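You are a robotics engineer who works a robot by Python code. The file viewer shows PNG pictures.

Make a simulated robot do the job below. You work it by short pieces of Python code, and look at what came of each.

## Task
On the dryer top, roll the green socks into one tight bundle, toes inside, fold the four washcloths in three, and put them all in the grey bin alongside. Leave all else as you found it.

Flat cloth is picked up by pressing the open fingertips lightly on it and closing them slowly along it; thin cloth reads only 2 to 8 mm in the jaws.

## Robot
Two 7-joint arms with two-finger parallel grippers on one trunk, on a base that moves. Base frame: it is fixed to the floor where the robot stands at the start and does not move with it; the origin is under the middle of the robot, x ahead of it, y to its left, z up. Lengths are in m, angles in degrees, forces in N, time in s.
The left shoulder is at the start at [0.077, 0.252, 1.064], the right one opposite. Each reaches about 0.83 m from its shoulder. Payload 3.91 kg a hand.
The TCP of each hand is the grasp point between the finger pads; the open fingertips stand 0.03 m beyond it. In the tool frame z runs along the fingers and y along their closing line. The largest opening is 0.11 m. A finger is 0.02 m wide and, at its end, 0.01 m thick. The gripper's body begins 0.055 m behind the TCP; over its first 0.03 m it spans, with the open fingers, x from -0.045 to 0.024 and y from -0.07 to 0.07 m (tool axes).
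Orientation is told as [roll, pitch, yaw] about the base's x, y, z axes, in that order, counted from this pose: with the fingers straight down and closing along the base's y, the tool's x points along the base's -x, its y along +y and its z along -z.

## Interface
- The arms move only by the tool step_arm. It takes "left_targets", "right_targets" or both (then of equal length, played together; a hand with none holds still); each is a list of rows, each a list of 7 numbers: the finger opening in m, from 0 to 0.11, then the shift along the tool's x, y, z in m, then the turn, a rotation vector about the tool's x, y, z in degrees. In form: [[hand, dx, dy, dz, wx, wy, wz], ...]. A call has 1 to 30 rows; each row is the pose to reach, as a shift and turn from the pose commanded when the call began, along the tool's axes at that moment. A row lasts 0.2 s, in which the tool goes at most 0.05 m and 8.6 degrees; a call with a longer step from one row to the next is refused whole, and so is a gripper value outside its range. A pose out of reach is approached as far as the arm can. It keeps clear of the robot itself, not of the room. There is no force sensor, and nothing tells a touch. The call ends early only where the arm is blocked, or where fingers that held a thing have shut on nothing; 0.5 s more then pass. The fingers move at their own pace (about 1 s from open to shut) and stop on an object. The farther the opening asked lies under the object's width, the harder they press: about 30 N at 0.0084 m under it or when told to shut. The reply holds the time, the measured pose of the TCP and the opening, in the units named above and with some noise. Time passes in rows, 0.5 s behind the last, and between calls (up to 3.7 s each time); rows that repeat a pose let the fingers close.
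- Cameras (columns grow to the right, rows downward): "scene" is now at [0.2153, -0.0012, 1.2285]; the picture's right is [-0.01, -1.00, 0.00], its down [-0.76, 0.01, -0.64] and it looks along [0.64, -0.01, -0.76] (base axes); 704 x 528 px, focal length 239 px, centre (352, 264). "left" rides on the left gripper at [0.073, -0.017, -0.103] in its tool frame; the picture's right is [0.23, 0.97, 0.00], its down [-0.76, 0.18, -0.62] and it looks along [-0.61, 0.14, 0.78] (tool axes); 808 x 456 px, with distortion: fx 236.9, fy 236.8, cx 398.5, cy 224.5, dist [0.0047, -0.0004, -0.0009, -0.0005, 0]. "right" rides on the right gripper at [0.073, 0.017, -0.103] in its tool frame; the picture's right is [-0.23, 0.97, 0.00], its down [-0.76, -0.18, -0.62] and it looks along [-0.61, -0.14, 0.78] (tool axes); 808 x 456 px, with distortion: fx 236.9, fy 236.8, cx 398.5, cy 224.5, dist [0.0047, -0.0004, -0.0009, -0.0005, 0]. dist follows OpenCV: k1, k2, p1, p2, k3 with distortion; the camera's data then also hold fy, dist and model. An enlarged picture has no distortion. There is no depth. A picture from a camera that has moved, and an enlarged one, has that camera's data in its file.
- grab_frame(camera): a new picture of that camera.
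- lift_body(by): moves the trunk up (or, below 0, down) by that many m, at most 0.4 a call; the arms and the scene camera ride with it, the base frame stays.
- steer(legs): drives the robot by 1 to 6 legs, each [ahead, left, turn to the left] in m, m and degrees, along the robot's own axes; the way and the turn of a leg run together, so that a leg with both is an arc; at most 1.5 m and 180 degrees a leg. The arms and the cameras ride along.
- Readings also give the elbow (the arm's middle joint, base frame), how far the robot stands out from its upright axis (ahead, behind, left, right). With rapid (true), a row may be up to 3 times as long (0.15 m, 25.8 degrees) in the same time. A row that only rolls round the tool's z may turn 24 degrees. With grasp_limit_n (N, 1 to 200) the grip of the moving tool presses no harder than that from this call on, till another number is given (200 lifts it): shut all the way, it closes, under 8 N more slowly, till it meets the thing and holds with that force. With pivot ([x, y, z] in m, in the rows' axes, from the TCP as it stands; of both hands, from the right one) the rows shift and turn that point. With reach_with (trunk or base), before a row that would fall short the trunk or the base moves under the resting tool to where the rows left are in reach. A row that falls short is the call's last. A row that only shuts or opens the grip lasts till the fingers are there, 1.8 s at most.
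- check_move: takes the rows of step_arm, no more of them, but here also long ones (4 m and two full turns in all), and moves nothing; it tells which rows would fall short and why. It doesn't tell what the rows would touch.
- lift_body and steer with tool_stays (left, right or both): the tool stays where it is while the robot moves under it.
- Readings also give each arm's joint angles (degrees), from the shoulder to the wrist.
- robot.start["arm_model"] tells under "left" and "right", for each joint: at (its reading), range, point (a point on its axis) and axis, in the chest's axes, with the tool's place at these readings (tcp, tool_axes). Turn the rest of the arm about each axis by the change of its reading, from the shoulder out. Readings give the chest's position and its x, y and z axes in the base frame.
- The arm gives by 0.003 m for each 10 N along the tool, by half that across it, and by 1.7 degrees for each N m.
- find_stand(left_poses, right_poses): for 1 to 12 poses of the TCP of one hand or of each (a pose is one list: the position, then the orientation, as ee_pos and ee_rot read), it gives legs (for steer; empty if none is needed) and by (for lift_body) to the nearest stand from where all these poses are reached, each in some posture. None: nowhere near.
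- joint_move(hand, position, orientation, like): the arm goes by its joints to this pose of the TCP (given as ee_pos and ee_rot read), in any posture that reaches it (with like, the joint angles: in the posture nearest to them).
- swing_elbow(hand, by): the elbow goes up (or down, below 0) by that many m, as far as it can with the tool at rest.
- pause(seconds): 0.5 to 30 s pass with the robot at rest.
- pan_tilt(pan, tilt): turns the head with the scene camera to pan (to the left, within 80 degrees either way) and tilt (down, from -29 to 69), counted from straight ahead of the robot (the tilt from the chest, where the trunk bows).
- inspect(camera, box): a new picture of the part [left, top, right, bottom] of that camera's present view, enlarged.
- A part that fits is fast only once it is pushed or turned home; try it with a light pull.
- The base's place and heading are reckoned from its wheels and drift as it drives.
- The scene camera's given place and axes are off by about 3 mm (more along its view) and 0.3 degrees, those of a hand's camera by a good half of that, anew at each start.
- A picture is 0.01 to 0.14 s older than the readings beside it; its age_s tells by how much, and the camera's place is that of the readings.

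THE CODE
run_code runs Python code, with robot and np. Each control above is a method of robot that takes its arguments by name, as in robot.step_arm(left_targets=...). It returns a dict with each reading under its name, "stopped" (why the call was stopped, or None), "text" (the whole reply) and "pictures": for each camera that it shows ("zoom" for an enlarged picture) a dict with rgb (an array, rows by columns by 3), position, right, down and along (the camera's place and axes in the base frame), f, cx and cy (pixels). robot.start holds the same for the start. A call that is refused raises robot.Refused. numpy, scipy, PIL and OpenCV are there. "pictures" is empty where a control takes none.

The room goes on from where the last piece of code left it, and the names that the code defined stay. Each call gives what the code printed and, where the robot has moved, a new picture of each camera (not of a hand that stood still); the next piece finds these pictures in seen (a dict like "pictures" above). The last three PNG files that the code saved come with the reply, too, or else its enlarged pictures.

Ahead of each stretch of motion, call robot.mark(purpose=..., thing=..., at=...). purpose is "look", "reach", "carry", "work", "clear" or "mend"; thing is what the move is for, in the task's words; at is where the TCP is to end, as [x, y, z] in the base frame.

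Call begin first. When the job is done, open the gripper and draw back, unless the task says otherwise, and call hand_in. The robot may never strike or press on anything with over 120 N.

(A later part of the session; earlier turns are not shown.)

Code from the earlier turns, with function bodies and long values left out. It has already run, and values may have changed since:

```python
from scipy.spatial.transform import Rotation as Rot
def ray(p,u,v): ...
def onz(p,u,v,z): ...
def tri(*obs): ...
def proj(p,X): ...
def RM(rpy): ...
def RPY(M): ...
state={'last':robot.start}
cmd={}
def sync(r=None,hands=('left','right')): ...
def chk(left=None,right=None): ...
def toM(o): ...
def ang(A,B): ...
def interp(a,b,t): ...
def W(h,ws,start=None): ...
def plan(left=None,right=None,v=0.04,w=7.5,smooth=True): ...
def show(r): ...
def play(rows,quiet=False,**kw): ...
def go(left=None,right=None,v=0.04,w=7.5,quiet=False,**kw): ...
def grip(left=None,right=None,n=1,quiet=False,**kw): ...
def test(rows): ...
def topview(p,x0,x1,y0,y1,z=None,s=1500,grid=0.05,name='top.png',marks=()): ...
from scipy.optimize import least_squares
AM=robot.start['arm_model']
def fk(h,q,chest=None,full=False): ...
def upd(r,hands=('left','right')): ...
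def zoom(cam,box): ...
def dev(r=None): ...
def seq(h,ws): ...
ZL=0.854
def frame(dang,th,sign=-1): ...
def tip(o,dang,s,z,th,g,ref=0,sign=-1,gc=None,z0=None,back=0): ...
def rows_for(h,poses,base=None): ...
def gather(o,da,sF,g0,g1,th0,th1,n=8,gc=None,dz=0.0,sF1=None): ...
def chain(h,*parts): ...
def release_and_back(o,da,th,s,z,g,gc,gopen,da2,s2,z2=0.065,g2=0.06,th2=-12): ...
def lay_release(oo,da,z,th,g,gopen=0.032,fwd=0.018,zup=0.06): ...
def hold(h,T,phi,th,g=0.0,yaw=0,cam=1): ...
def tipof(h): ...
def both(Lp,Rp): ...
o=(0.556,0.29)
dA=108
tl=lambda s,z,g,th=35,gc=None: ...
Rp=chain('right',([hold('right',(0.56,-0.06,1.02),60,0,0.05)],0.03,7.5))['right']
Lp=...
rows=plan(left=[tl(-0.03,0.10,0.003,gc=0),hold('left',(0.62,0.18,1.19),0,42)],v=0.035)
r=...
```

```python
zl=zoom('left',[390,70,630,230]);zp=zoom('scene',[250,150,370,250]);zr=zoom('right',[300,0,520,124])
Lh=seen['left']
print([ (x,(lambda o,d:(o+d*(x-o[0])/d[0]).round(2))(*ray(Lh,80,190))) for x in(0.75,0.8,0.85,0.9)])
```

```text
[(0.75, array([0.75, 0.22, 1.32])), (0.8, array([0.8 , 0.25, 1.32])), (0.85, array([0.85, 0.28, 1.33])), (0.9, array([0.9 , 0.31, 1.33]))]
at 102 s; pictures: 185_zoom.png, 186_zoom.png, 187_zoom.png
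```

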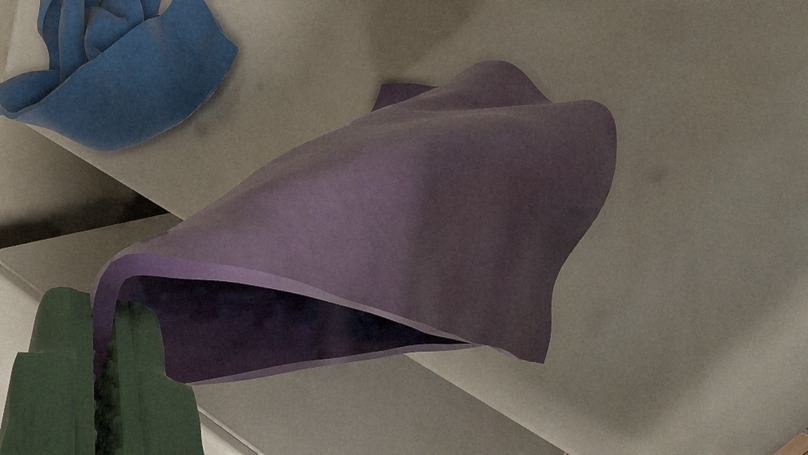

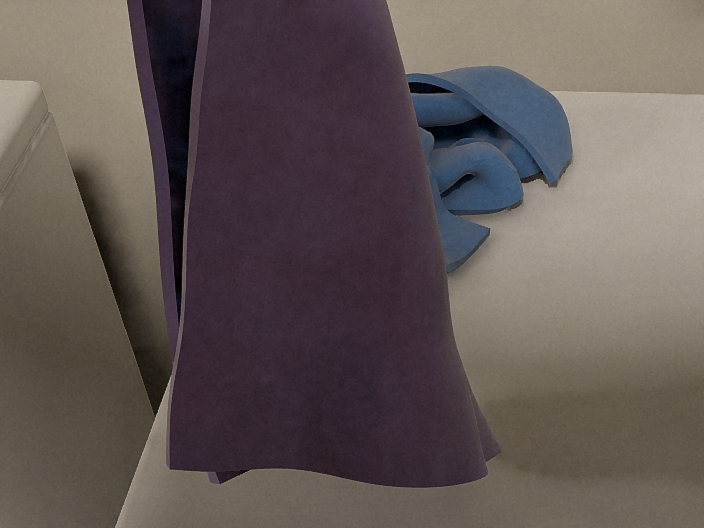

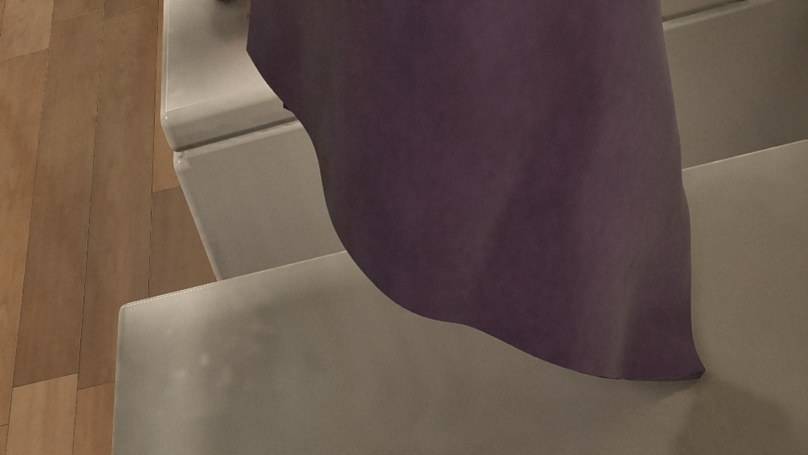

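```python
print('B',tri((zp,170,467),(zl,544,362),(zr,247,48)))
print('D',tri((zp,217,483),(zr,284,106)))
print('C',tri((zp,499,455),(zl,383,84),(zr,704,374)))
def curve_match(pa,ptsa,pb,ptsb):
    from scipy.interpolate import interp1d
    ptsb=np.array(ptsb,float);t=np.linspace(0,len(ptsb)-1,150);pb_=interp1d(np.arange(len(ptsb)),ptsb,axis=0)(t)
    out=[]
    for a in ptsa:
        best=min((tri((pa,*a),(pb,*b)) for b in pb_),key=lambda z:z[1][0]);out.append(best[0]);print(a,best[0],round(best[1][0],4))
    return out
e=curve_match(zp,[(220,471),(280,469),(340,477),(410,487),(470,483)],zl,[(544,362),(550,330),(553,290),(570,250),(600,210),(614,170),(616,130),(600,101),(555,102)])
e=curve_match(zp,[(175,380),(186,250),(196,120),(205,10)],zl,[(544,362),(500,348),(440,332),(380,312),(300,288),(200,268)])
print(tipof('left'))
```

```text
B (array([0.5439, 0.209 , 0.9827]), [0.0026874021841181467, 0.002116866452022081, 0.0020675338509076355])
D (array([0.5535, 0.2015, 0.9674]), [0.002142952276503493, 0.002142952276503547])
C (array([0.6917, 0.1405, 0.8593]), [0.013296642742373764, 0.009030507243603294, 0.005105005656580447])
(220, 471) [0.5467 0.1976 0.9814] 0.0
(280, 469) [0.5554 0.1833 0.9736] 0.0002
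(340, 477) [0.5588 0.1674 0.9669] 0.0
(410, 487) [0.5608 0.1474 0.9605] 0.0001
(470, 483) [0.5697 0.1306 0.9533] 0.0001
(175, 380) [0.5809 0.2156 0.9857] 0.0
(186, 250) [0.5974 0.2076 1.019 ] 0.0
(196, 120) [0.6088 0.1993 1.0519] 0.0
(205, 10) [0.6128 0.1914 1.0794] 0.0
[0.62 0.18 1.19]
at 102 s; pictures: none, as the robot has not moved
```

```python
def ik(h,pose,q0=None,chest=None,wq=0.0015):
    q0=np.array(state['last'][h+'_joint angles'] if q0 is None else q0,float);rg=np.array(AM[h]['range'])
    def res(q):
        p,M=fk(h,q,chest)
        return np.concatenate([(p-pose[0])*100,Rot.from_matrix(M.T@pose[1]).as_rotvec()*20,wq*(q-q0)])
    s=least_squares(res,np.clip(q0,rg[:,0]+1.01,rg[:,1]-1.01),bounds=(rg[:,0]+1,rg[:,1]-1))
    p,M,pts=fk(h,s.x,chest,True)
    return s.x,np.linalg.norm(p-pose[0]),ang(M,pose[1]),pts[3]
def ikseq(h,poses,chest=None,q=None):
    for P_ in poses:
        q,e,a,el=ik(h,P_,q,chest);print(q.round(0),'err %.3f %.1f'%(e,a),'elb',el.round(2))
fin=[hold('left',(0.66,0.215,1.12),28,10),hold('left',(0.55,0.215,0.95),28,25),hold('left',(0.47,0.215,0.875),28,30),hold('left',(0.55,0.215,0.93),28,0),hold('left',(0.64,0.215,0.875),28,-28)]
ikseq('left',fin)
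test({'left':fin})
fin2=[hold('left',(0.48,0.215,1.12),28,10),hold('left',(0.6,0.215,0.95),28,-10),hold('left',(0.69,0.215,0.875),28,-20),hold('left',(0.62,0.215,0.93),28,0),hold('left',(0.53,0.215,0.875),28,28)]
ikseq('left',fin2);test({'left':fin2})
for T in((0.58,0.18,1.17),(0.55,0.2,1.15)):
    pr=[hold('left',T,0,15,yaw=-40),hold('left',T,0,0,yaw=-100),hold('left',T,0,0,yaw=-190)]
    ikseq('left',pr);test({'left':pr})
```

```text
[ 130.   28.  -56.   77.   99. -100.  143.] err 0.000 0.0 elb [0.45 0.49 1.12]
[105.  49. -57. 130.  78. -79. 161.] err 0.000 0.0 elb [0.38 0.59 1.01]
[ 96.  55. -65. 143.  64. -72. 166.] err 0.021 5.1 elb [0.35 0.61 0.98]
[105.  43. -58. 113.  97. -88. 158.] err 0.000 0.0 elb [0.41 0.56 1.  ]
[ 107.   22.  -61.   61.  106. -105.  139.] err 0.000 0.0 elb [0.46 0.46 0.99]
5 rows: left hand would fall short: row 3 (row 3: joint 4 at its end (1 is at the shoulder); short by 0.037 m and 2.0 degrees; another posture of the arm reaches the last pose; with reach_with the robot looks for a place from which the rows are in reach)
[133.  43. -54. 117. 114. -94. 171.] err 0.000 0.0 elb [0.4  0.56 1.13]
[115.  36. -66.  91. 108. -92. 150.] err 0.000 0.0 elb [0.43 0.53 1.04]
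[114.  19. -70.  49. 107. -99. 128.] err 0.000 0.0 elb [0.47 0.44 1.03]
[112.  38. -64.  96.  99. -86. 147.] err 0.000 0.0 elb [0.43 0.54 1.03]
[ 95.  53. -64. 137.  62. -70. 163.] err 0.000 0.0 elb [0.35 0.61 0.98]
5 rows: left hand would fall short: row 1 (row 1: the arm would meet the robot's body; short by 0.086 m and 24.0 degrees; another posture of the arm reaches the last pose; with reach_with the robot looks for a place from which the rows are in reach)
[ 143.   20.  -61.   83.  100. -114.  120.] err 0.000 0.0 elb [0.45 0.44 1.19]
[ 157.   14.  -85.   67.  118. -114.   51.] err 0.000 0.0 elb [0.42 0.41 1.25]
[ 157.   14.  -85.   67.  118. -114.  -39.] err 0.000 0.0 elb [0.42 0.41 1.25]
3 rows: every row is in reach
[ 140.   25.  -59.   94.  103. -114.  126.] err 0.000 0.0 elb [0.44 0.47 1.17]
[ 153.   21.  -79.   81.  117. -114.   59.] err 0.000 0.0 elb [0.42 0.45 1.23]
[ 153.   21.  -80.   81.  117. -114.  -31.] err 0.000 0.0 elb [0.42 0.45 1.23]
3 rows: every row is in reach
at 102 s; pictures: scene
```

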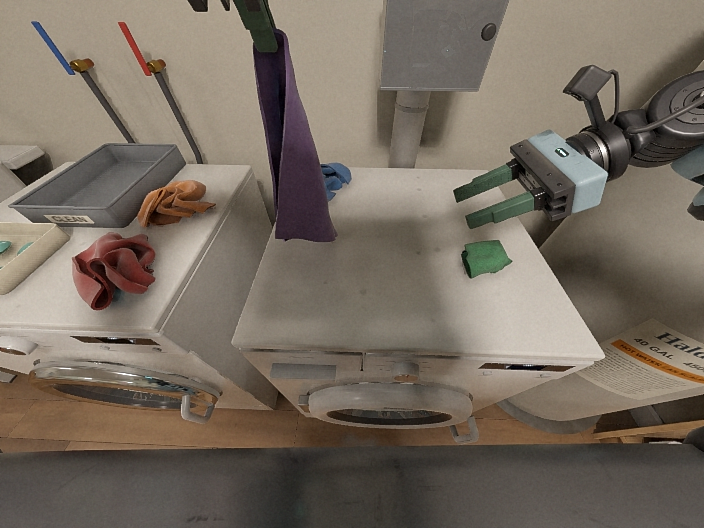

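```python
def leaned(T,yaw,lean,laz,g=0.0):
    """tool with world yaw, its body leaning by lean toward azimuth laz; T tip centre"""
    a=np.radians(laz);ax=np.array([-np.sin(a),np.cos(a),0])
    M=Rot.from_rotvec(ax*np.radians(lean)).as_matrix()@RM([0,0,yaw])
    return (np.array(T,float)-0.03*M[:,2],M,g)
P1=leaned((0.57,0.21,1.195),215,12,130)
print(P1[0],RPY(P1[1]))
q0=np.array(state['last']['left_joint angles'])
q,e,a,el=ik('left',P1,[150,22,-75,90,-70,105,90]);print(q,e,a,el)
for t in np.linspace(0,1,7):
    p,M,pts=fk('left',q0*(1-t)+q*t,full=True);print(round(t,2),p.round(2),M[:,2].round(2))
ikseq('left',[leaned((0.6,0.21,1.17),90,12,130)]+fin,q=q)
```

```text
[0.566  0.2148 1.2243] [  11.9557    1.0383 -144.8913]
[154.4534  24.5995 -74.7988  78.8684 -66.1381 109.8589  99.5499] 5.720945043994957e-07 0.0002815725517026004 [0.4128 0.4673 1.2383]
0.0 [0.6  0.18 1.21] [ 0.67  0.   -0.74]
0.17 [0.66 0.12 1.33] [ 0.91 -0.36 -0.18]
0.33 [0.63 0.08 1.44] [ 0.68 -0.63  0.38]
0.5 [0.54 0.04 1.47] [ 0.18 -0.87  0.45]
0.67 [0.5  0.03 1.39] [-0.14 -0.99 -0.01]
0.83 [0.52 0.09 1.28] [-0.06 -0.76 -0.64]
1.0 [0.57 0.21 1.22] [ 0.13 -0.16 -0.98]
[146.  22. -67.  77. -76. 113. -27.] err 0.000 0.0 elb [0.44 0.46 1.2 ]
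[133.  30. -62.  77. -77.  96. -38.] err 0.000 0.0 elb [0.45 0.5  1.14]
[ 111.   51.  -64.  130. -101.   74.  -19.] err 0.000 0.0 elb [0.38 0.6  1.03]
[ 112.   58.  -82.  143. -115.   63.  -10.] err 0.021 5.1 elb [0.35 0.62 1.03]
[117.  47. -72. 113. -77.  79. -24.] err 0.000 0.0 elb [0.4  0.58 1.05]
[112.  25. -73.  61. -65.  99. -43.] err 0.000 0.0 elb [0.46 0.47 1.02]
at 102 s; pictures: none, as the robot has not moved
```

```python
zs=zoom('left',[0,40,330,400])
Lh=seen['left']
```

```text
at 102 s; pictures: 193_zoom.png
```

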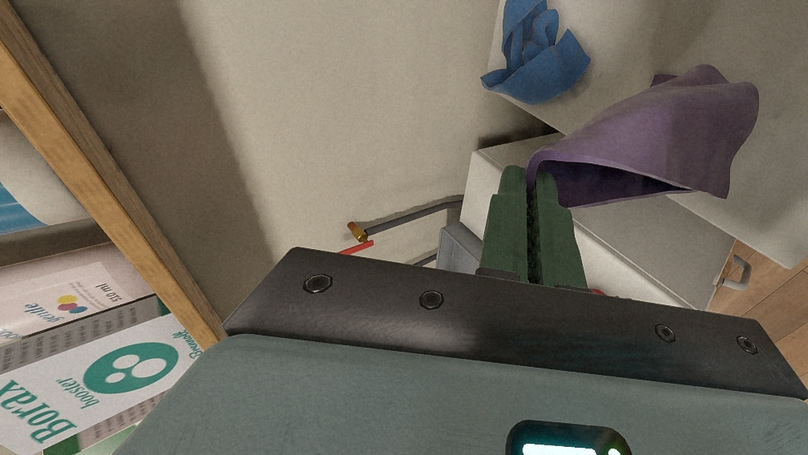

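```python
def onx(p,u,v,x):
    o_,d=ray(p,u,v);return o_+d*(x-o_[0])/d[0]
print(zs['position'])
for back,fb,ft in(((110,155),(92,168),(70,186)),((24,0),(0,15),(0,100)),((200,295),(185,303),(165,300))):
    b=onx(zs,*back,1.075);print('back',b,'front bottom',onz(zs,*fb,b[2]))
```

```text
[0.5444 0.1089 1.299 ]
back [1.075  0.356  1.3434] front bottom [0.9245 0.2949 1.3434]
back [1.075  0.2118 1.3353] front bottom [0.9047 0.1875 1.3353]
back [1.075  0.6043 1.3455] front bottom [0.9204 0.4639 1.3455]
at 102 s; pictures: none, as the robot has not moved
```

```python
robot.mark(purpose='work',thing='turn the purple washcloth to offer its second corner',at=[float(x) for x in P1[0]])
r=robot.joint_move(hand='left',position=[float(x) for x in P1[0]],orientation=[float(x) for x in RPY(P1[1])],like=[float(x) for x in q])
upd(r,('left',))
for c in('scene','left','right'): seen[c]=robot.grab_frame(camera=c)['pictures'][c]
```

```text
Traceback (most recent call last):
  File "code60", line 3, in <module>
    r=robot.joint_move(hand='left',position=[float(x) for x in P1[0]],orientation=[float(x) for x in RPY(P1[1])],like=[float(x) for x in q])
Refused: it found no way there; nothing moved
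at 102 s; pictures: scene
```

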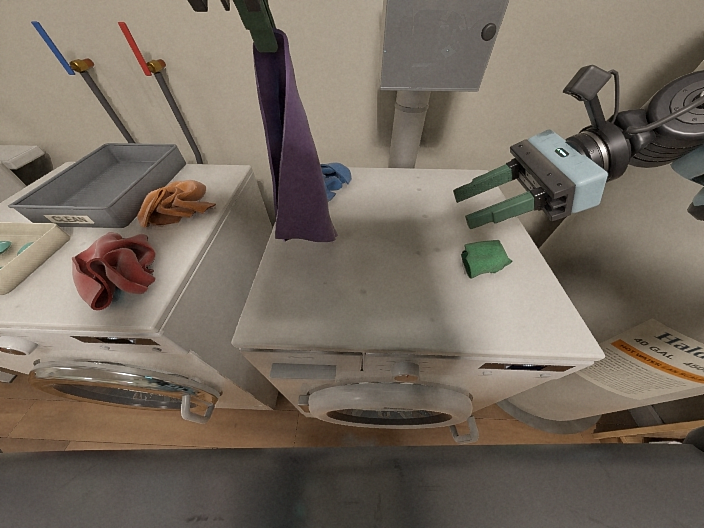

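```python
def ikpos(h,T,qw,q0):
    def res(a):
        q=np.concatenate([a,qw]);p,M=fk(h,q);return np.concatenate([(p+0.03*M[:,2]-T)*100,0.003*(a-q0[:4])])
    s=least_squares(res,q0[:4]);return np.concatenate([s.x,qw])
for qw in([-50,50,105],[-60,65,100],[-40,40,110]):
    qm=ikpos('left',np.array([0.60,0.17,1.20]),np.array(qw,float),q0)
    pm,Mm,pts=fk('left',qm,full=True);ps=np.array([fk('left',q0*(1-t)+qm*t)[0] for t in np.linspace(0,1,11)])
    u=(pm-ps[0]);tt=np.clip((ps-ps[0])@u/(u@u),0,1)
    print(qm.round(0),pm,RPY(Mm).round(0),'dev',np.linalg.norm(ps-ps[0]-tt[:,None]*u,axis=1).max().round(3),'elb',pts[3].round(2),'f',Mm[:,2].round(2))
```

```text
[142.  48. -77. 101. -50.  50. 105.] [0.5928 0.1967 1.2117] [  62.  -32. -149.] dev 0.208 elb [0.38 0.58 1.15] f [ 0.24 -0.89 -0.39]
[145.  42. -74.  96. -60.  65. 100.] [0.5918 0.1927 1.2178] [  52.  -14. -149.] dev 0.237 elb [0.39 0.56 1.17] f [ 0.27 -0.76 -0.59]
[139.  52. -79. 104. -40.  40. 110.] [0.5935 0.1984 1.207 ] [  69.  -50. -151.] dev 0.184 elb [0.37 0.6  1.13] f [ 0.22 -0.95 -0.23]
at 102 s; pictures: none, as the robot has not moved
```

```python
r=robot.joint_move(hand='left',position=[float(x) for x in pm],orientation=[float(x) for x in RPY(Mm)],like=[float(x) for x in qm])
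upd(r,('left',))
if r['left_joint angles'][5]>0:
    rows=plan(left=[P1],v=0.03)
    r=test(rows)
    if 'every row' in r['text']: r=play(rows)
```

```text
Traceback (most recent call last):
  File "code62", line 2, in <module>
    r=robot.joint_move(hand='left',position=[float(x) for x in pm],orientation=[float(x) for x in RPY(Mm)],like=[float(x) for x in qm])
Refused: it found no way there; nothing moved
at 102 s; pictures: scene
```

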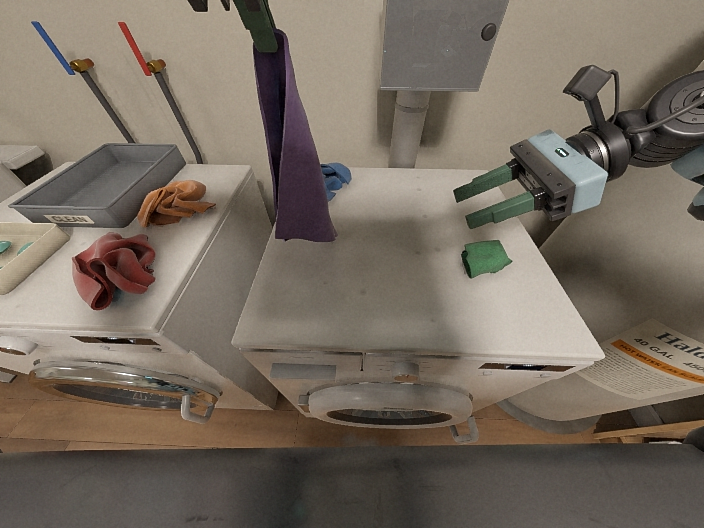

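```python
def wristpath(keys,Ts,n):
    out=[];qq=q0.copy();keys=np.array(keys,float);Ts=np.array(Ts,float)
    for t in np.linspace(0,len(keys)-1,n+1)[1:]:
        i=min(int(t),len(keys)-2);a=t-i
        qq=ikpos('left',Ts[i]*(1-a)+Ts[i+1]*a,keys[i]*(1-a)+keys[i+1]*a,qq);p,M=fk('left',qq);out.append((p,M,0.0))
    return out
T0=tipof('left')
tail=[P1,leaned((0.6,0.21,1.18),150,12,130),leaned((0.6,0.21,1.17),90,12,130)]
for name,keys in dict(lin=[q0[4:],[5,0,130],[-66,100,100]],a=[q0[4:],[60,-20,150],[10,20,130],[-66,100,100]],b=[q0[4:],[77,-30,161],[77,25,120],[-40,40,110],[-66,100,100]]).items():
    Ts=[T0]+[[0.63,0.19,1.2]]*(len(keys)-2)+[[0.58,0.21,1.195]]
    wp=wristpath(keys,Ts,24)
    r=robot.check_move(left_targets=rows_for('left',wp+tail[:1]));print(name,r['text'])
    try:
        r=robot.check_move(left_targets=rows_for('left',wp+tail));print('   +tail',r['text'])
    except Exception as ex: print(ex)
```

```text
lin left hand would fall short: row 2, 3 (row 2: the arm would meet the robot's body; short by 0.005 m and 13.0 degrees; another posture of the arm reaches the last pose; with reach_with the robot looks for a place from which the rows are in reach)
   +tail left hand would fall short: row 2, 3 (row 2: the arm would meet the robot's body; short by 0.005 m and 13.0 degrees; another posture of the arm reaches the last pose; with reach_with the robot looks for a place from which the rows are in reach)
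a every row is in reach
   +tail left hand would fall short: row 27 (row 27: joint 6, 7 at its end (1 is at the shoulder); short by 0.004 m and 132.0 degrees; another posture of the arm reaches the last pose; with reach_with the robot looks for a place from which the rows are in reach)
b every row is in reach
   +tail left hand would fall short: row 27 (row 27: joint 6, 7 at its end (1 is at the shoulder); short by 0.004 m and 132.0 degrees; another posture of the arm reaches the last pose; with reach_with the robot looks for a place from which the rows are in reach)
at 102 s; pictures: scene
```

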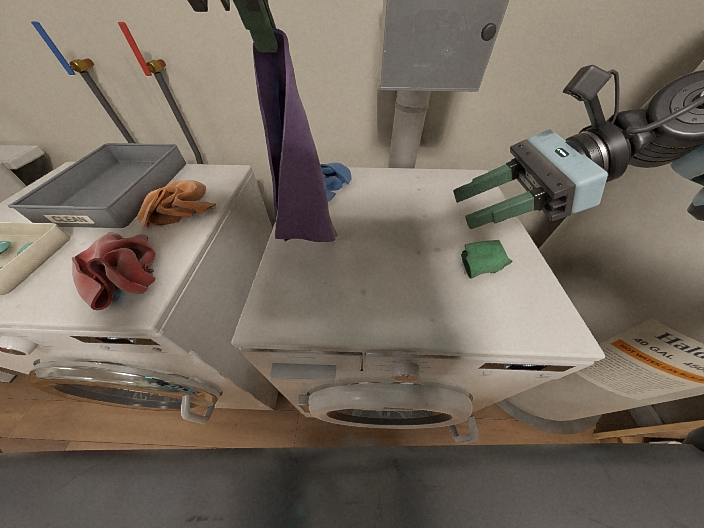

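```python
qa=ikpos('left',np.array([0.63,0.18,1.2]),np.array([65.,-25,152]),q0);pa,Ma=fk('left',qa)
rows=plan(left=[(pa,Ma,0.0)],v=0.035,w=8)
r=test(rows)
if 'every row' in r['text']:
    r=play(rows)
    qn=np.array(r['left_joint angles'])
    qm=ikpos('left',np.array([0.60,0.19,1.20]),np.array([-60.,45,105]),qn);pm,Mm=fk('left',qm);print(qm,pm)
    r=robot.joint_move(hand='left',position=[float(x) for x in pm],orientation=[float(x) for x in RPY(Mm)],like=[float(x) for x in qm])
    upd(r,('left',))
    if r['left_joint angles'][5]>0:
        rows=plan(left=[P1],v=0.03)
        r=test(rows)
        if 'every row' in r['text']: r=play(rows)
```

```text
8 rows: every row is in reach
t 104.5 stopped: None
  left [0.6111, 0.2046, 1.2018] [-86.4, 19.3, 40.3] g 0.003 q [115.1, 49.5, -52.1, 120.2, 67.8, -39.5, 139.5] elb [0.385, 0.5929, 1.053]
  right [0.5609, -0.0853, 1.0348] [0.5, 59.9, -89.5] g 0.0488 q [131.7, 64.9, -90.3, 107.8, -35.6, 57.9, -58.8] elb [0.3189, -0.4369, 1.0911]
[116.0595  50.6618 -50.8106 107.8664 -60.      45.     105.    ] [0.5918 0.2185 1.2044]
Traceback (most recent call last):
  File "code64", line 9, in <module>
    r=robot.joint_move(hand='left',position=[float(x) for x in pm],orientation=[float(x) for x in RPY(Mm)],like=[float(x) for x in qm])
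Refused: it found no way there; nothing moved
at 104 s; pictures: scene, left
```

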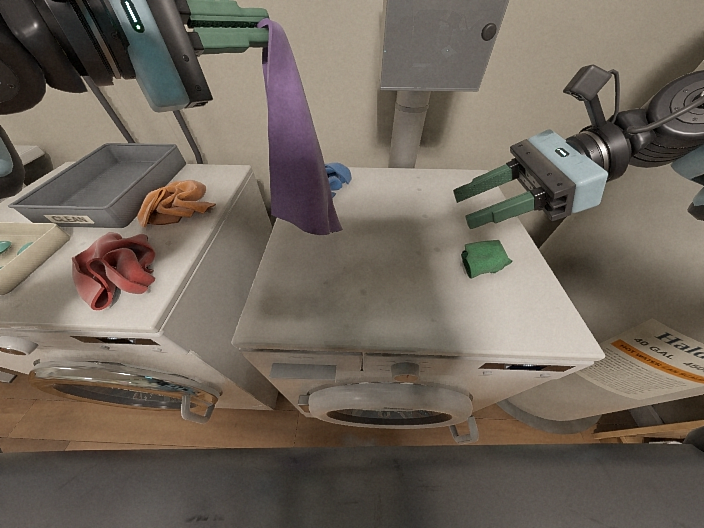

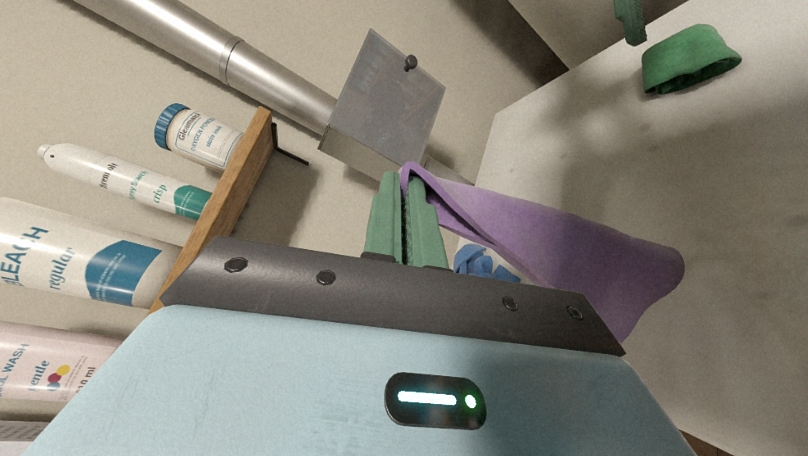

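```python
p,M,_=cmd['left']
rows={'left':[(p,M@Rot.from_euler('z',a,degrees=True).as_matrix(),0.0) for a in np.linspace(17,170,10)]}
print(ik('left',rows['left'][3])[0])
r=test(rows)
if 'every row' in r['text']:
    r=play(rows)
    zp=zoom('scene',[180,0,480,270])
```

```text
[125.409   53.2449 -65.1601 120.2932  66.9522 -32.3104  77.2661]
10 rows: every row is in reach
t 109.0 stopped: None
  left [0.6109, 0.2041, 1.2019] [86.1, -29.0, -138.7] g 0.003 q [144.2, 56.0, -87.9, 120.3, 62.9, -21.5, -13.7] elb [0.3461, 0.6142, 1.1441]
  right [0.5609, -0.0852, 1.0347] [0.4, 59.9, -89.5] g 0.0488 q [131.6, 64.9, -90.3, 107.8, -35.6, 57.9, -58.8] elb [0.3189, -0.4369, 1.0911]
at 109 s; pictures: scene, left, 211_zoom.png
```

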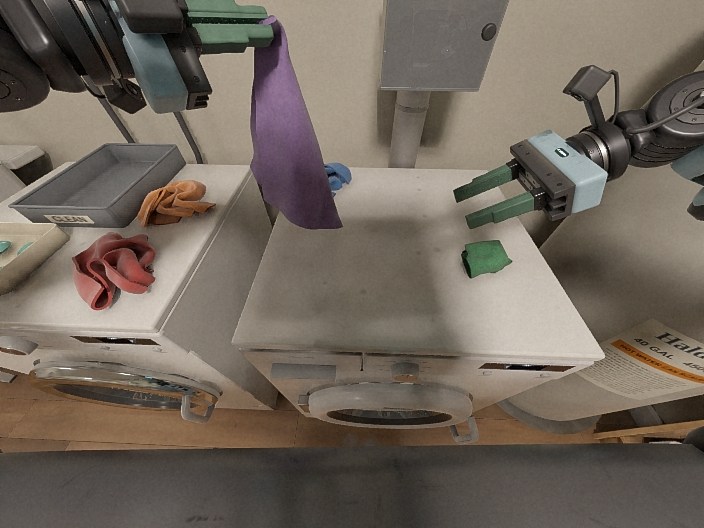

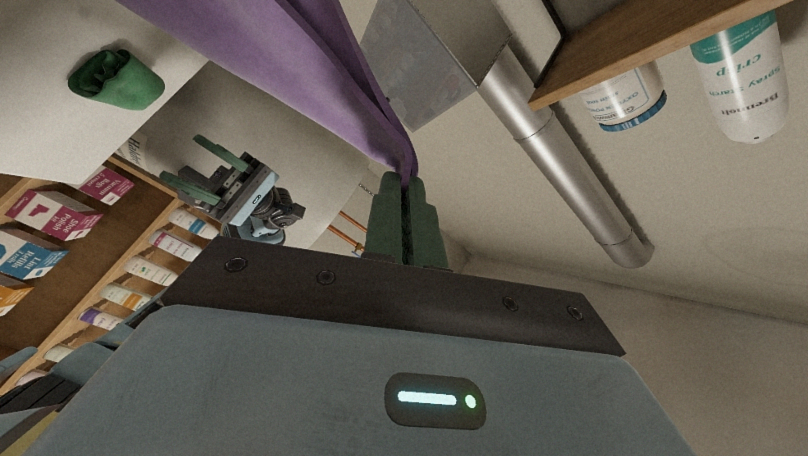

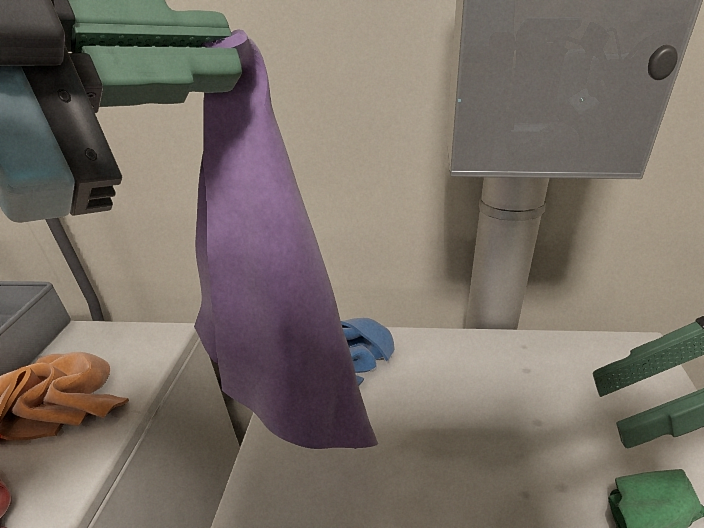

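```python
zl=zoom('left',[100,0,460,203]);zr=zoom('right',[280,0,600,180]);zp=zoom('scene',[230,120,380,250])
```

```text
at 113 s; pictures: 213_zoom.png, 214_zoom.png, 215_zoom.png
```

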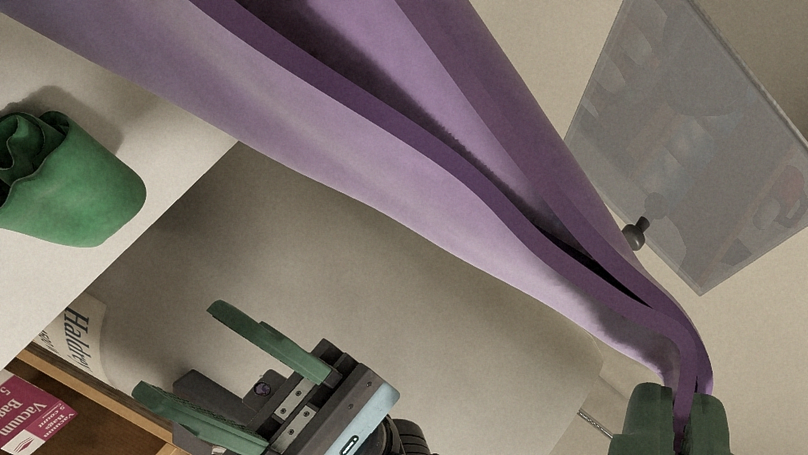

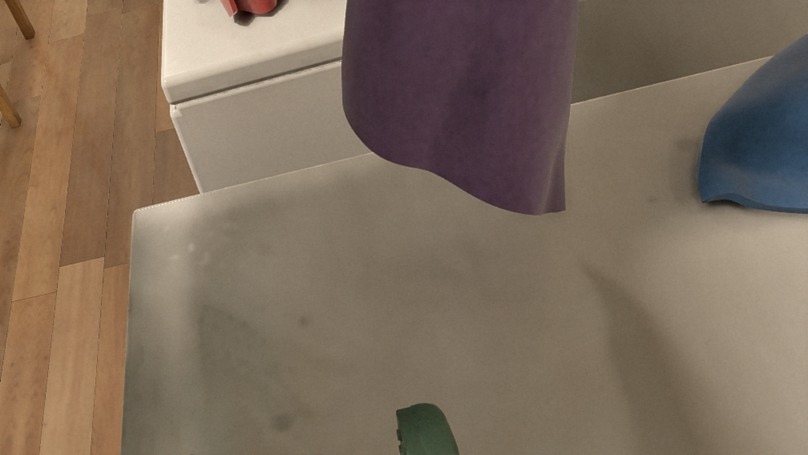

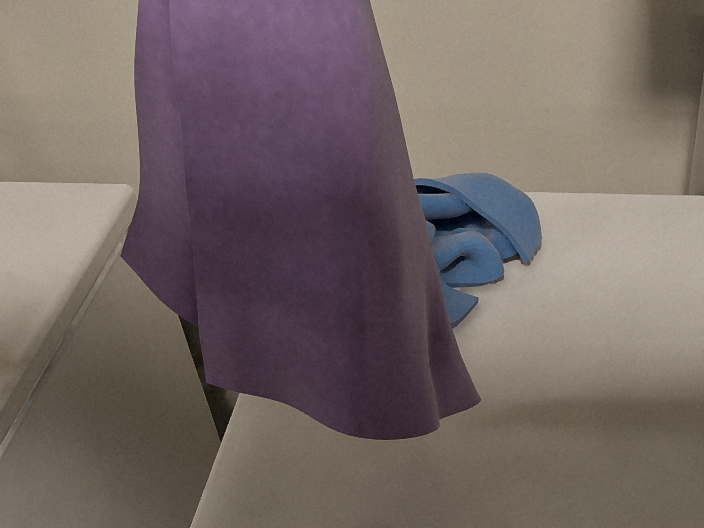

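```python
P1=leaned((0.59,0.19,1.205),-145,18,130)
rows=plan(left=[P1],v=0.03,w=7)
r=test(rows)
if 'every row' in r['text']:
    r=play(rows)
    zl=zoom('left',[200,20,620,256]);zr=zoom('right',[280,0,600,180]);zp=zoom('scene',[200,20,450,260])
```

```text
11 rows: every row is in reach
t 119.1 stopped: None
  left [0.5839, 0.1984, 1.2333] [18.2, 1.6, -144.5] g 0.003 q [157.0, 24.2, -78.8, 76.9, 114.4, -101.9, -82.7] elb [0.4071, 0.4652, 1.249]
  right [0.5607, -0.0853, 1.0352] [0.4, 59.9, -89.4] g 0.0488 q [131.6, 64.9, -90.3, 107.8, -35.6, 57.9, -58.8] elb [0.3189, -0.4369, 1.0911]
at 119 s; pictures: scene, left, 218_zoom.png, 219_zoom.png, 220_zoom.png
```

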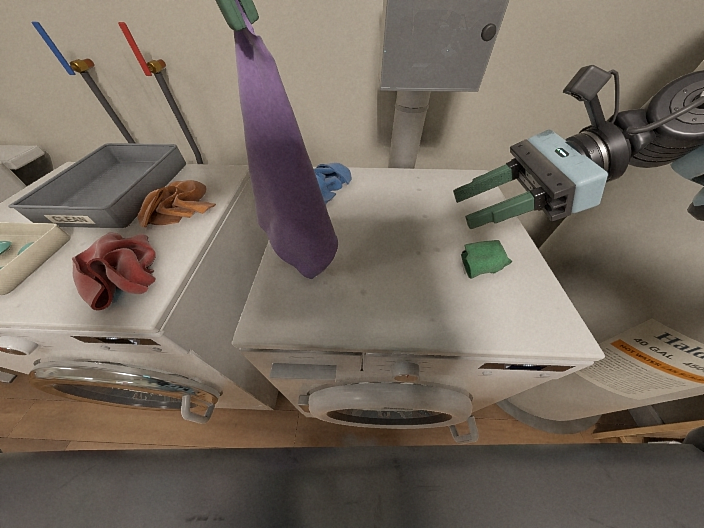

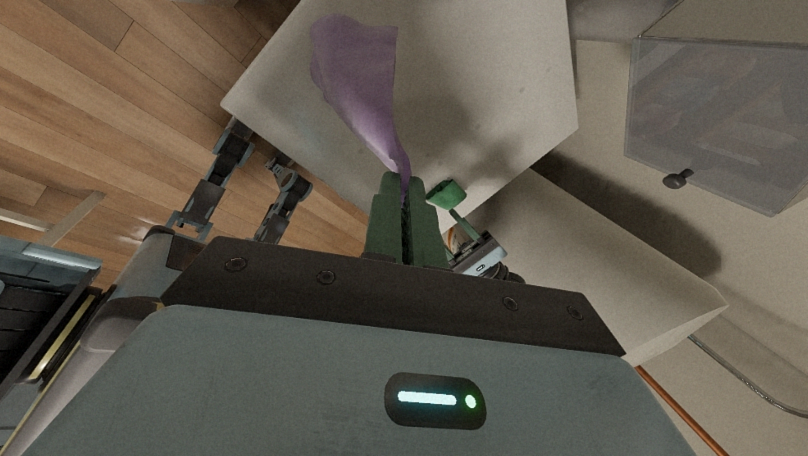

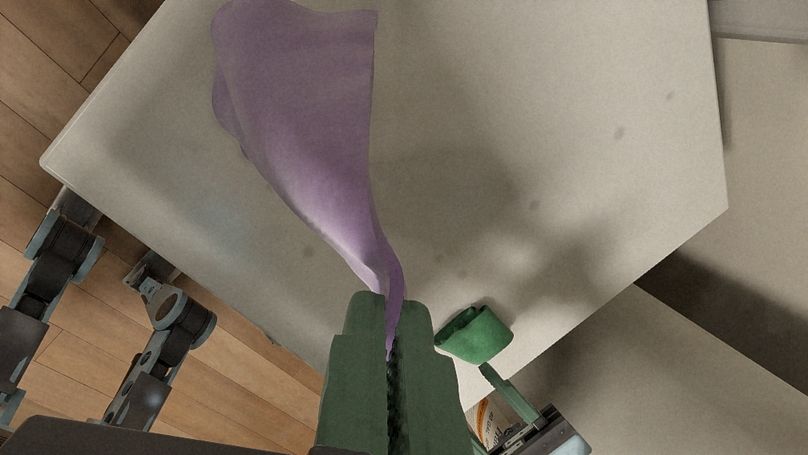

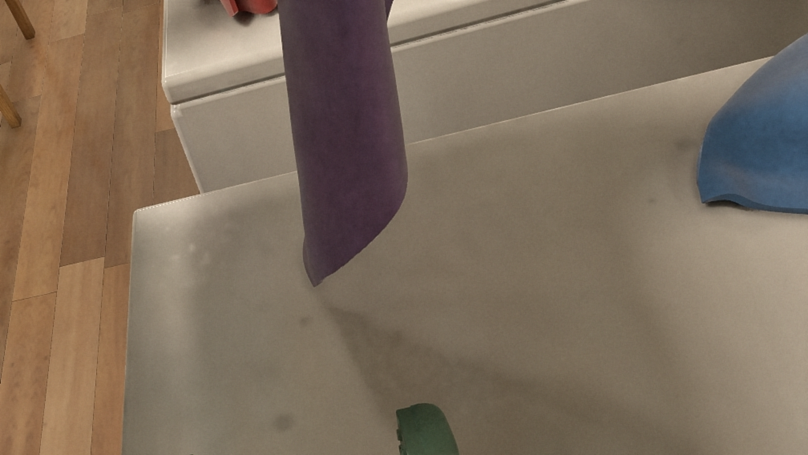

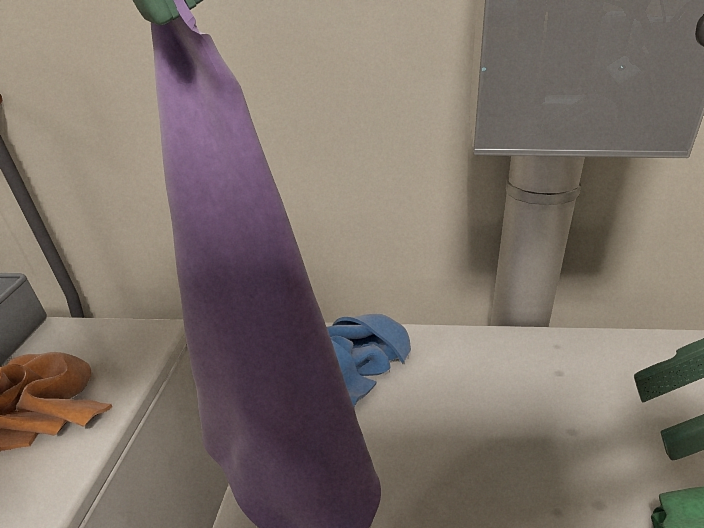

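```python
zl=zoom('left',[230,0,550,180]);zr=zoom('right',[280,0,600,180]);zp=zoom('scene',[190,90,450,290])
```

```text
at 123 s; pictures: 222_zoom.png, 223_zoom.png, 224_zoom.png
```

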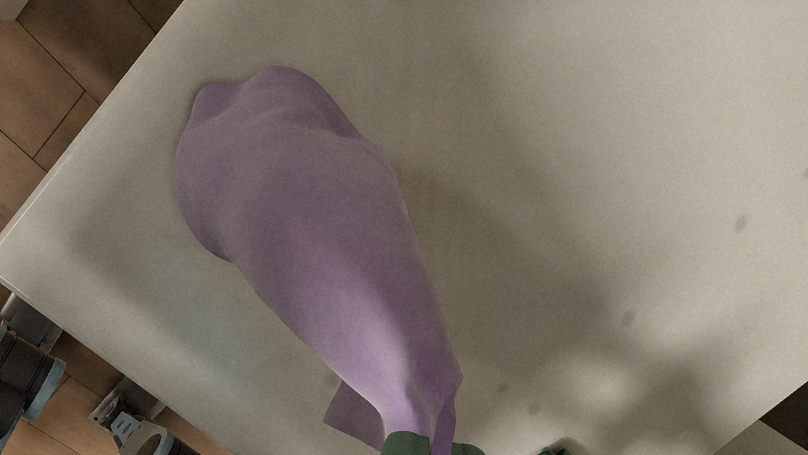

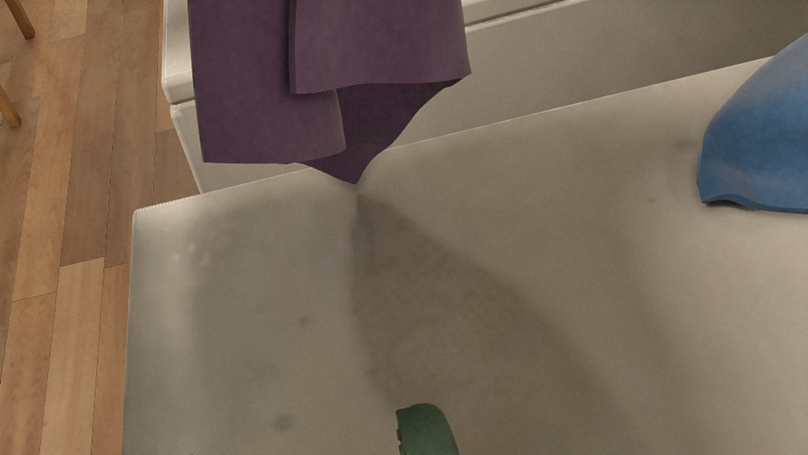

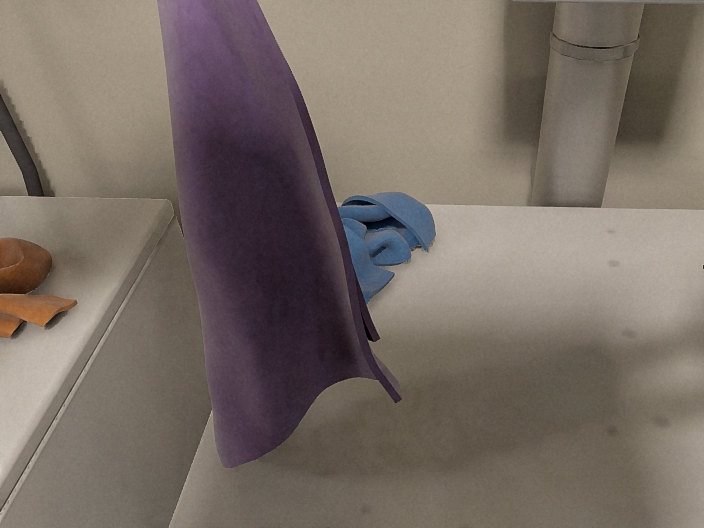

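```python
zl=zoom('left',[230,0,550,180]);zr=zoom('right',[280,0,600,180]);zp=zoom('scene',[190,90,450,290])
```

```text
at 125 s; pictures: 225_zoom.png, 226_zoom.png, 227_zoom.png
```

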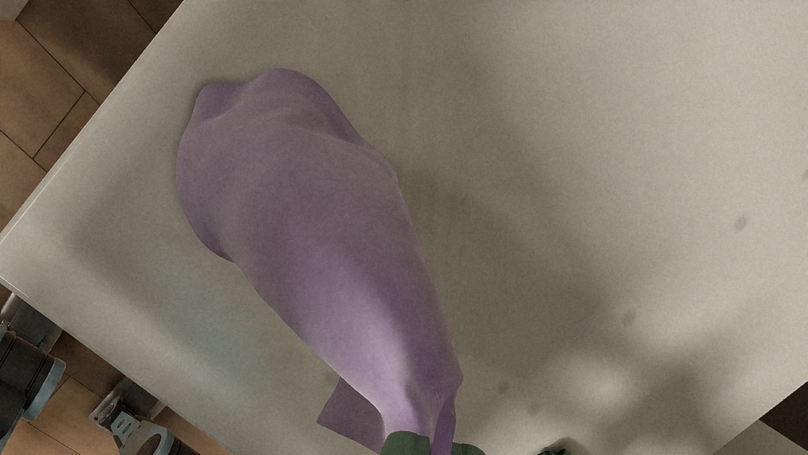

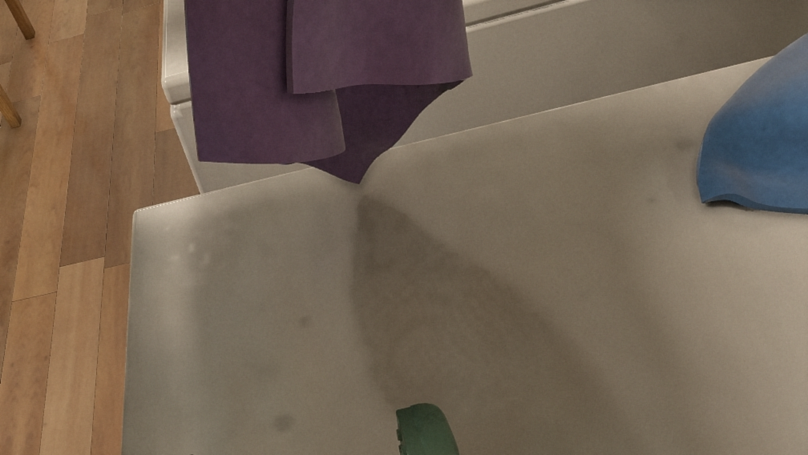

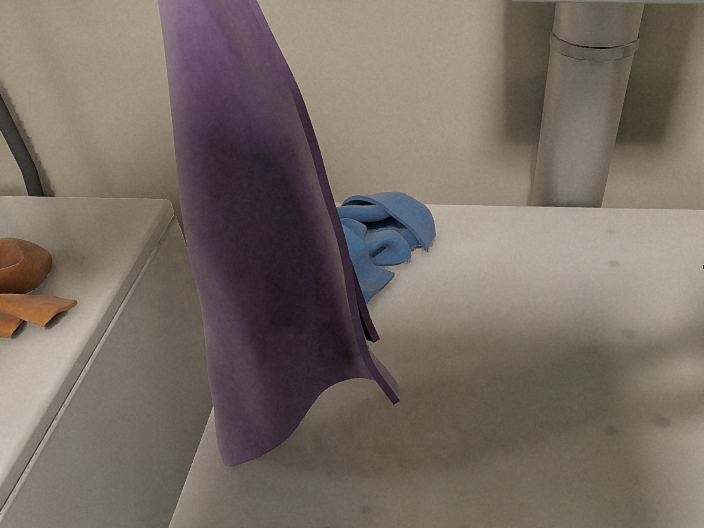

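```python
print('D',tri((zp,397,403),(zr,199,160),(zl,317,422)))
print('B',tri((zp,377,340),(zr,290,93)))
print('C',tri((zp,228,466),(zr,359,183),(zl,205,86)))
print('side edge');e=curve_match(zr,[(195,120),(190,60),(185,5)],zp,[(397,403),(380,378),(365,345),(355,300),(345,250),(330,195),(312,135)])
print('side edge L');e=curve_match(zl,[(328,400),(339,378)],zr,[(199,160),(195,120),(190,60),(185,5)])
print('bottom edge');e=curve_match(zl,[(345,436),(375,450)],zr,[(199,160),(250,163),(300,163),(330,157),(344,150)])
```

```text
D (array([0.5296, 0.1191, 0.9871]), [0.002631745713121199, 0.002684010021816057, 0.0025007249738729135])
B (array([0.574 , 0.1313, 0.9944]), [0.002339410331046012, 0.0023394103310460123])
C (array([0.6073, 0.2566, 0.8504]), [0.004699726592593191, 0.002025692665298373, 0.006318911174553524])
side edge
(195, 120) [0.5332 0.1243 0.9966] 0.0002
(190, 60) [0.5377 0.1318 1.0131] 0.0001
(185, 5) [0.5415 0.1357 1.0277] 0.0
side edge L
(328, 400) [0.5454 0.1402 1.0247] 0.0046
(339, 378) [0.5514 0.1425 1.0229] 0.011
bottom edge
(345, 436) [0.533  0.1029 0.9944] 0.0
(375, 450) [0.5402 0.0863 1.0036] 0.0001
at 125 s; pictures: none, as the robot has not moved
```

```python
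def unit(v): v=np.array(v,float);return v/np.linalg.norm(v)
def aim(T,f,n,g,like=None,back=0):
    f=unit(f);n=np.array(n,float);n=unit(n-(n@f)*f)
    if like is not None and n@like[:,1]<0: n=-n
    return (np.array(T,float)-(0.03+back)*f,np.stack([np.cross(n,f),n,f],1),g)
def azel(az,el): az,el=np.radians([az,el]);return np.array([np.cos(az)*np.cos(el),np.sin(az)*np.cos(el),np.sin(el)])
D=np.array([0.529,0.118,0.987]);side=unit([0.27,0.38,0.88]);bot=unit([0.95,0.05,-0.3]);nrm=np.cross(side,bot)
u=np.cos(0.48)*bot+np.sin(0.48)*side
T=D+0.023*u+0.002*side;f=azel(48,-6)
Mr=cmd['right'][1]
pre=aim(T,f,nrm,0.04,Mr,back=0.055);gp=aim(T,f,nrm,0.04,Mr)
print(RPY(gp[1]),gp[1][:,0])
rows=chain('right',([pre],0.03,7.5))
r=test({'right':rows['right']+[gp]})
if 'every row' in r['text']:
    robot.mark(purpose='reach',thing='second corner of the purple washcloth',at=[float(x) for x in gp[0]])
    r=play(rows);zr=zoom('right',[250,60,570,240]);zp=zoom('scene',[280,160,440,280])
```

```text
[ 73.8815  67.8824 -56.9877] [-0.2051  0.3157  0.9264]
8 rows: right hand would fall short: row 6, 7, 8 (row 6: joint 4 at its end (1 is at the shoulder); short by 0.012 m and 3.0 degrees; another posture of the arm reaches the last pose; with reach_with the robot looks for a place from which the rows are in reach)
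at 125 s; pictures: scene
```

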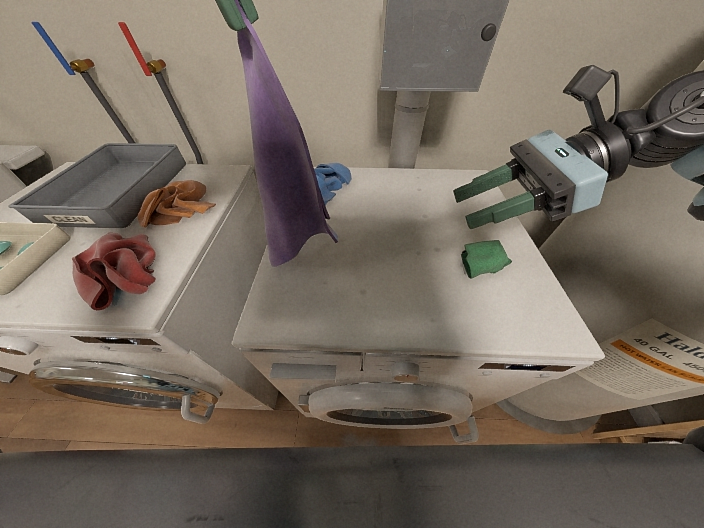

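```python
for az,el in((52,-8),(56,-8),(60,-8)):
    f=azel(az,el);pre=aim(T,f,nrm,0.04,Mr,back=0.042);gp=aim(T,f,nrm,0.04,Mr)
    rows=chain('right',([pre],0.03,7.5))
    r=test({'right':rows['right']+[gp]})
    if 'every row' in r['text']:
        robot.mark(purpose='reach',thing='second corner of the purple washcloth',at=[float(x) for x in gp[0]])
        r=play(rows);zr=zoom('right',[250,60,570,240]);zp=zoom('scene',[280,160,440,280]);break
```

```text
7 rows: right hand would fall short: row 6 (row 6: joint 4, 5 at its end (1 is at the shoulder); short by 0.006 m and 2.0 degrees; another posture of the arm reaches the last pose; with reach_with the robot looks for a place from which the rows are in reach)
7 rows: every row is in reach
t 128.0 stopped: None
  left [0.5841, 0.1981, 1.2335] [18.0, 1.5, -144.8] g 0.003 q [157.0, 24.0, -78.9, 76.5, 114.6, -102.2, -83.1] elb [0.407, 0.4639, 1.2489]
  right [0.5121, 0.0649, 1.0014] [69.1, 67.5, -53.4] g 0.0398 q [75.2, 42.9, -47.9, 142.4, -146.3, 44.6, 13.0] elb [0.3441, -0.3591, 0.8881]
at 128 s; pictures: scene, right, 233_zoom.png, 234_zoom.png
```

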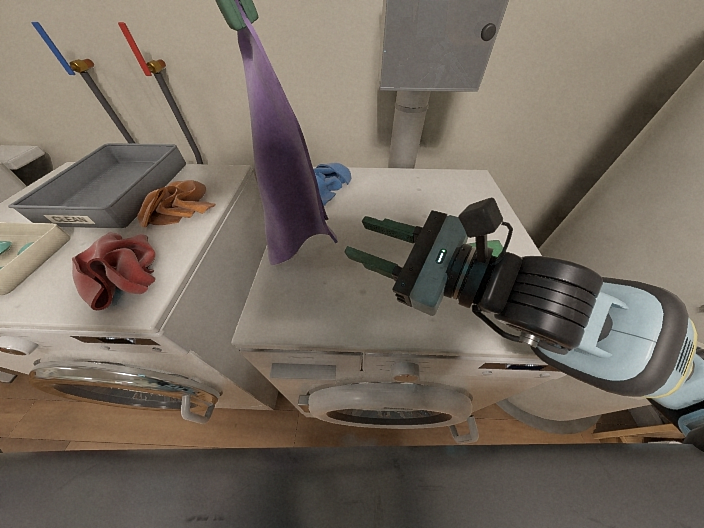

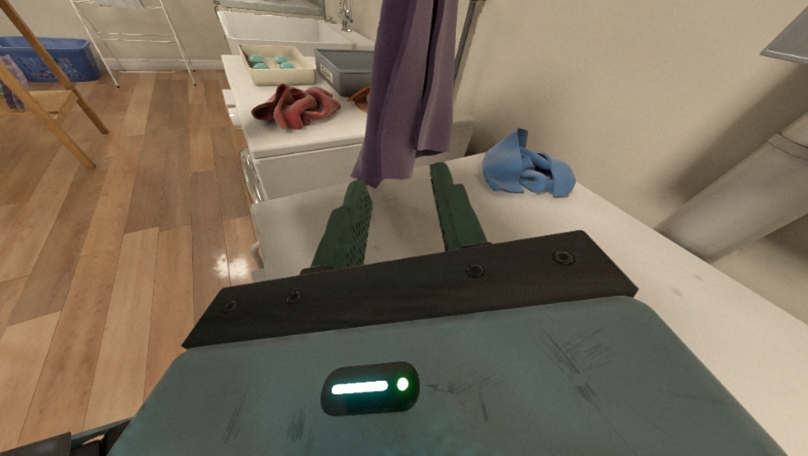

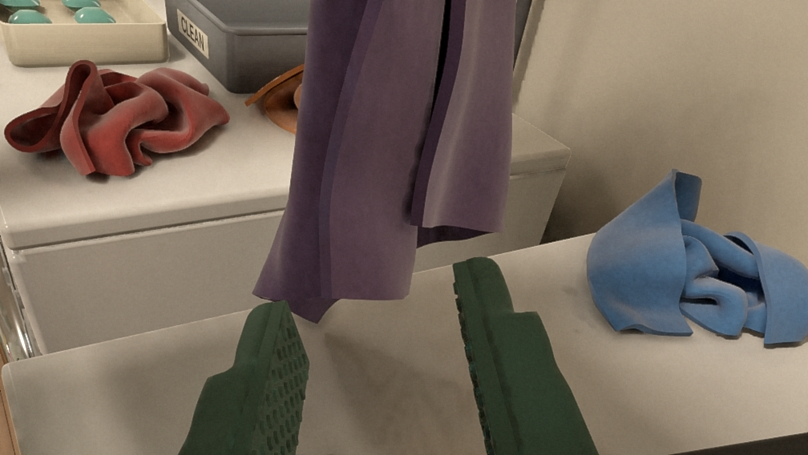

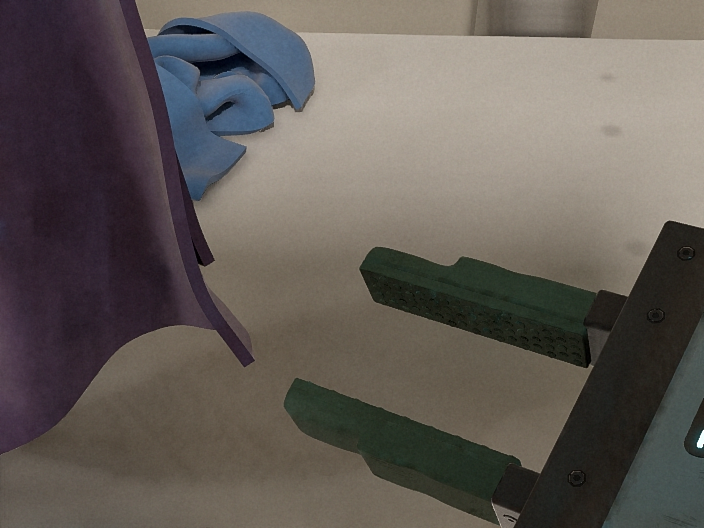

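```python
D2=tri((zr,326,297),(zp,249,364));print(D2)
print('B',tri((zr,417,226),(zp,208,263)))
curve_match(zr,[(324,240),(327,180),(335,130)],zp,[(249,364),(215,320),(195,280),(182,230),(170,160),(158,90),(135,0)])
curve_match(zr,[(370,299),(400,299)],zp,[(254,360),(250,340),(247,330),(225,305),(205,288)])
pT=cmd['right'];print('D in tool',pT[1].T@(D2[0]-pT[0]))
```

```text
(array([0.5344, 0.1203, 0.9824]), [0.002242301256304313, 0.002242301256304467])
B (array([0.5782, 0.1359, 0.9889]), [0.0020483036087586494, 0.0020483036087587474])
(324, 240) [0.5339 0.1256 0.9965] 0.0001
(327, 180) [0.538  0.1332 1.0103] 0.0001
(335, 130) [0.5415 0.1368 1.0223] 0.0001
(370, 299) [0.5497 0.1202 0.9753] 0.0
(400, 299) [0.5639 0.1222 0.97  ] 0.0
D in tool [-0.006  -0.0158  0.0607]
at 128 s; pictures: none, as the robot has not moved
```

```python
p,M,_=cmd['right']
loc=lambda x,y,z,g:(p+M@np.array([x,y,z]),M,g)
rows={'right':[loc(-0.001,-0.004,0.016,0.04),loc(-0.002,-0.006,0.032,0.04),loc(-0.002,-0.005,0.047,0.04),loc(-0.002,-0.003,0.049,0.03),loc(-0.002,0,0.049,0.018),loc(-0.002,0,0.049,0.008),loc(-0.002,0,0.049,0.0)]}
r=test(rows)
if 'every row' in r['text']:
    r=play(rows,grasp_limit_n=15);zr=zoom('right',[300,90,520,214]);zp=zoom('scene',[280,160,440,280])
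```

```text
7 rows: every row is in reach
t 130.6 stopped: None
  left [0.5798, 0.1984, 1.2357] [18.1, 1.7, -144.7] g 0.003 q [157.0, 24.0, -78.9, 76.5, 114.6, -102.2, -83.1] elb [0.407, 0.4639, 1.2489]
  right [0.5361, 0.1046, 0.9922] [68.3, 67.2, -54.2] g 0.0032 q [77.4, 34.3, -51.9, 134.7, -149.4, 45.9, 11.0] elb [0.3699, -0.316, 0.874]
at 131 s; pictures: scene, right, left, 238_zoom.png, 239_zoom.png
```

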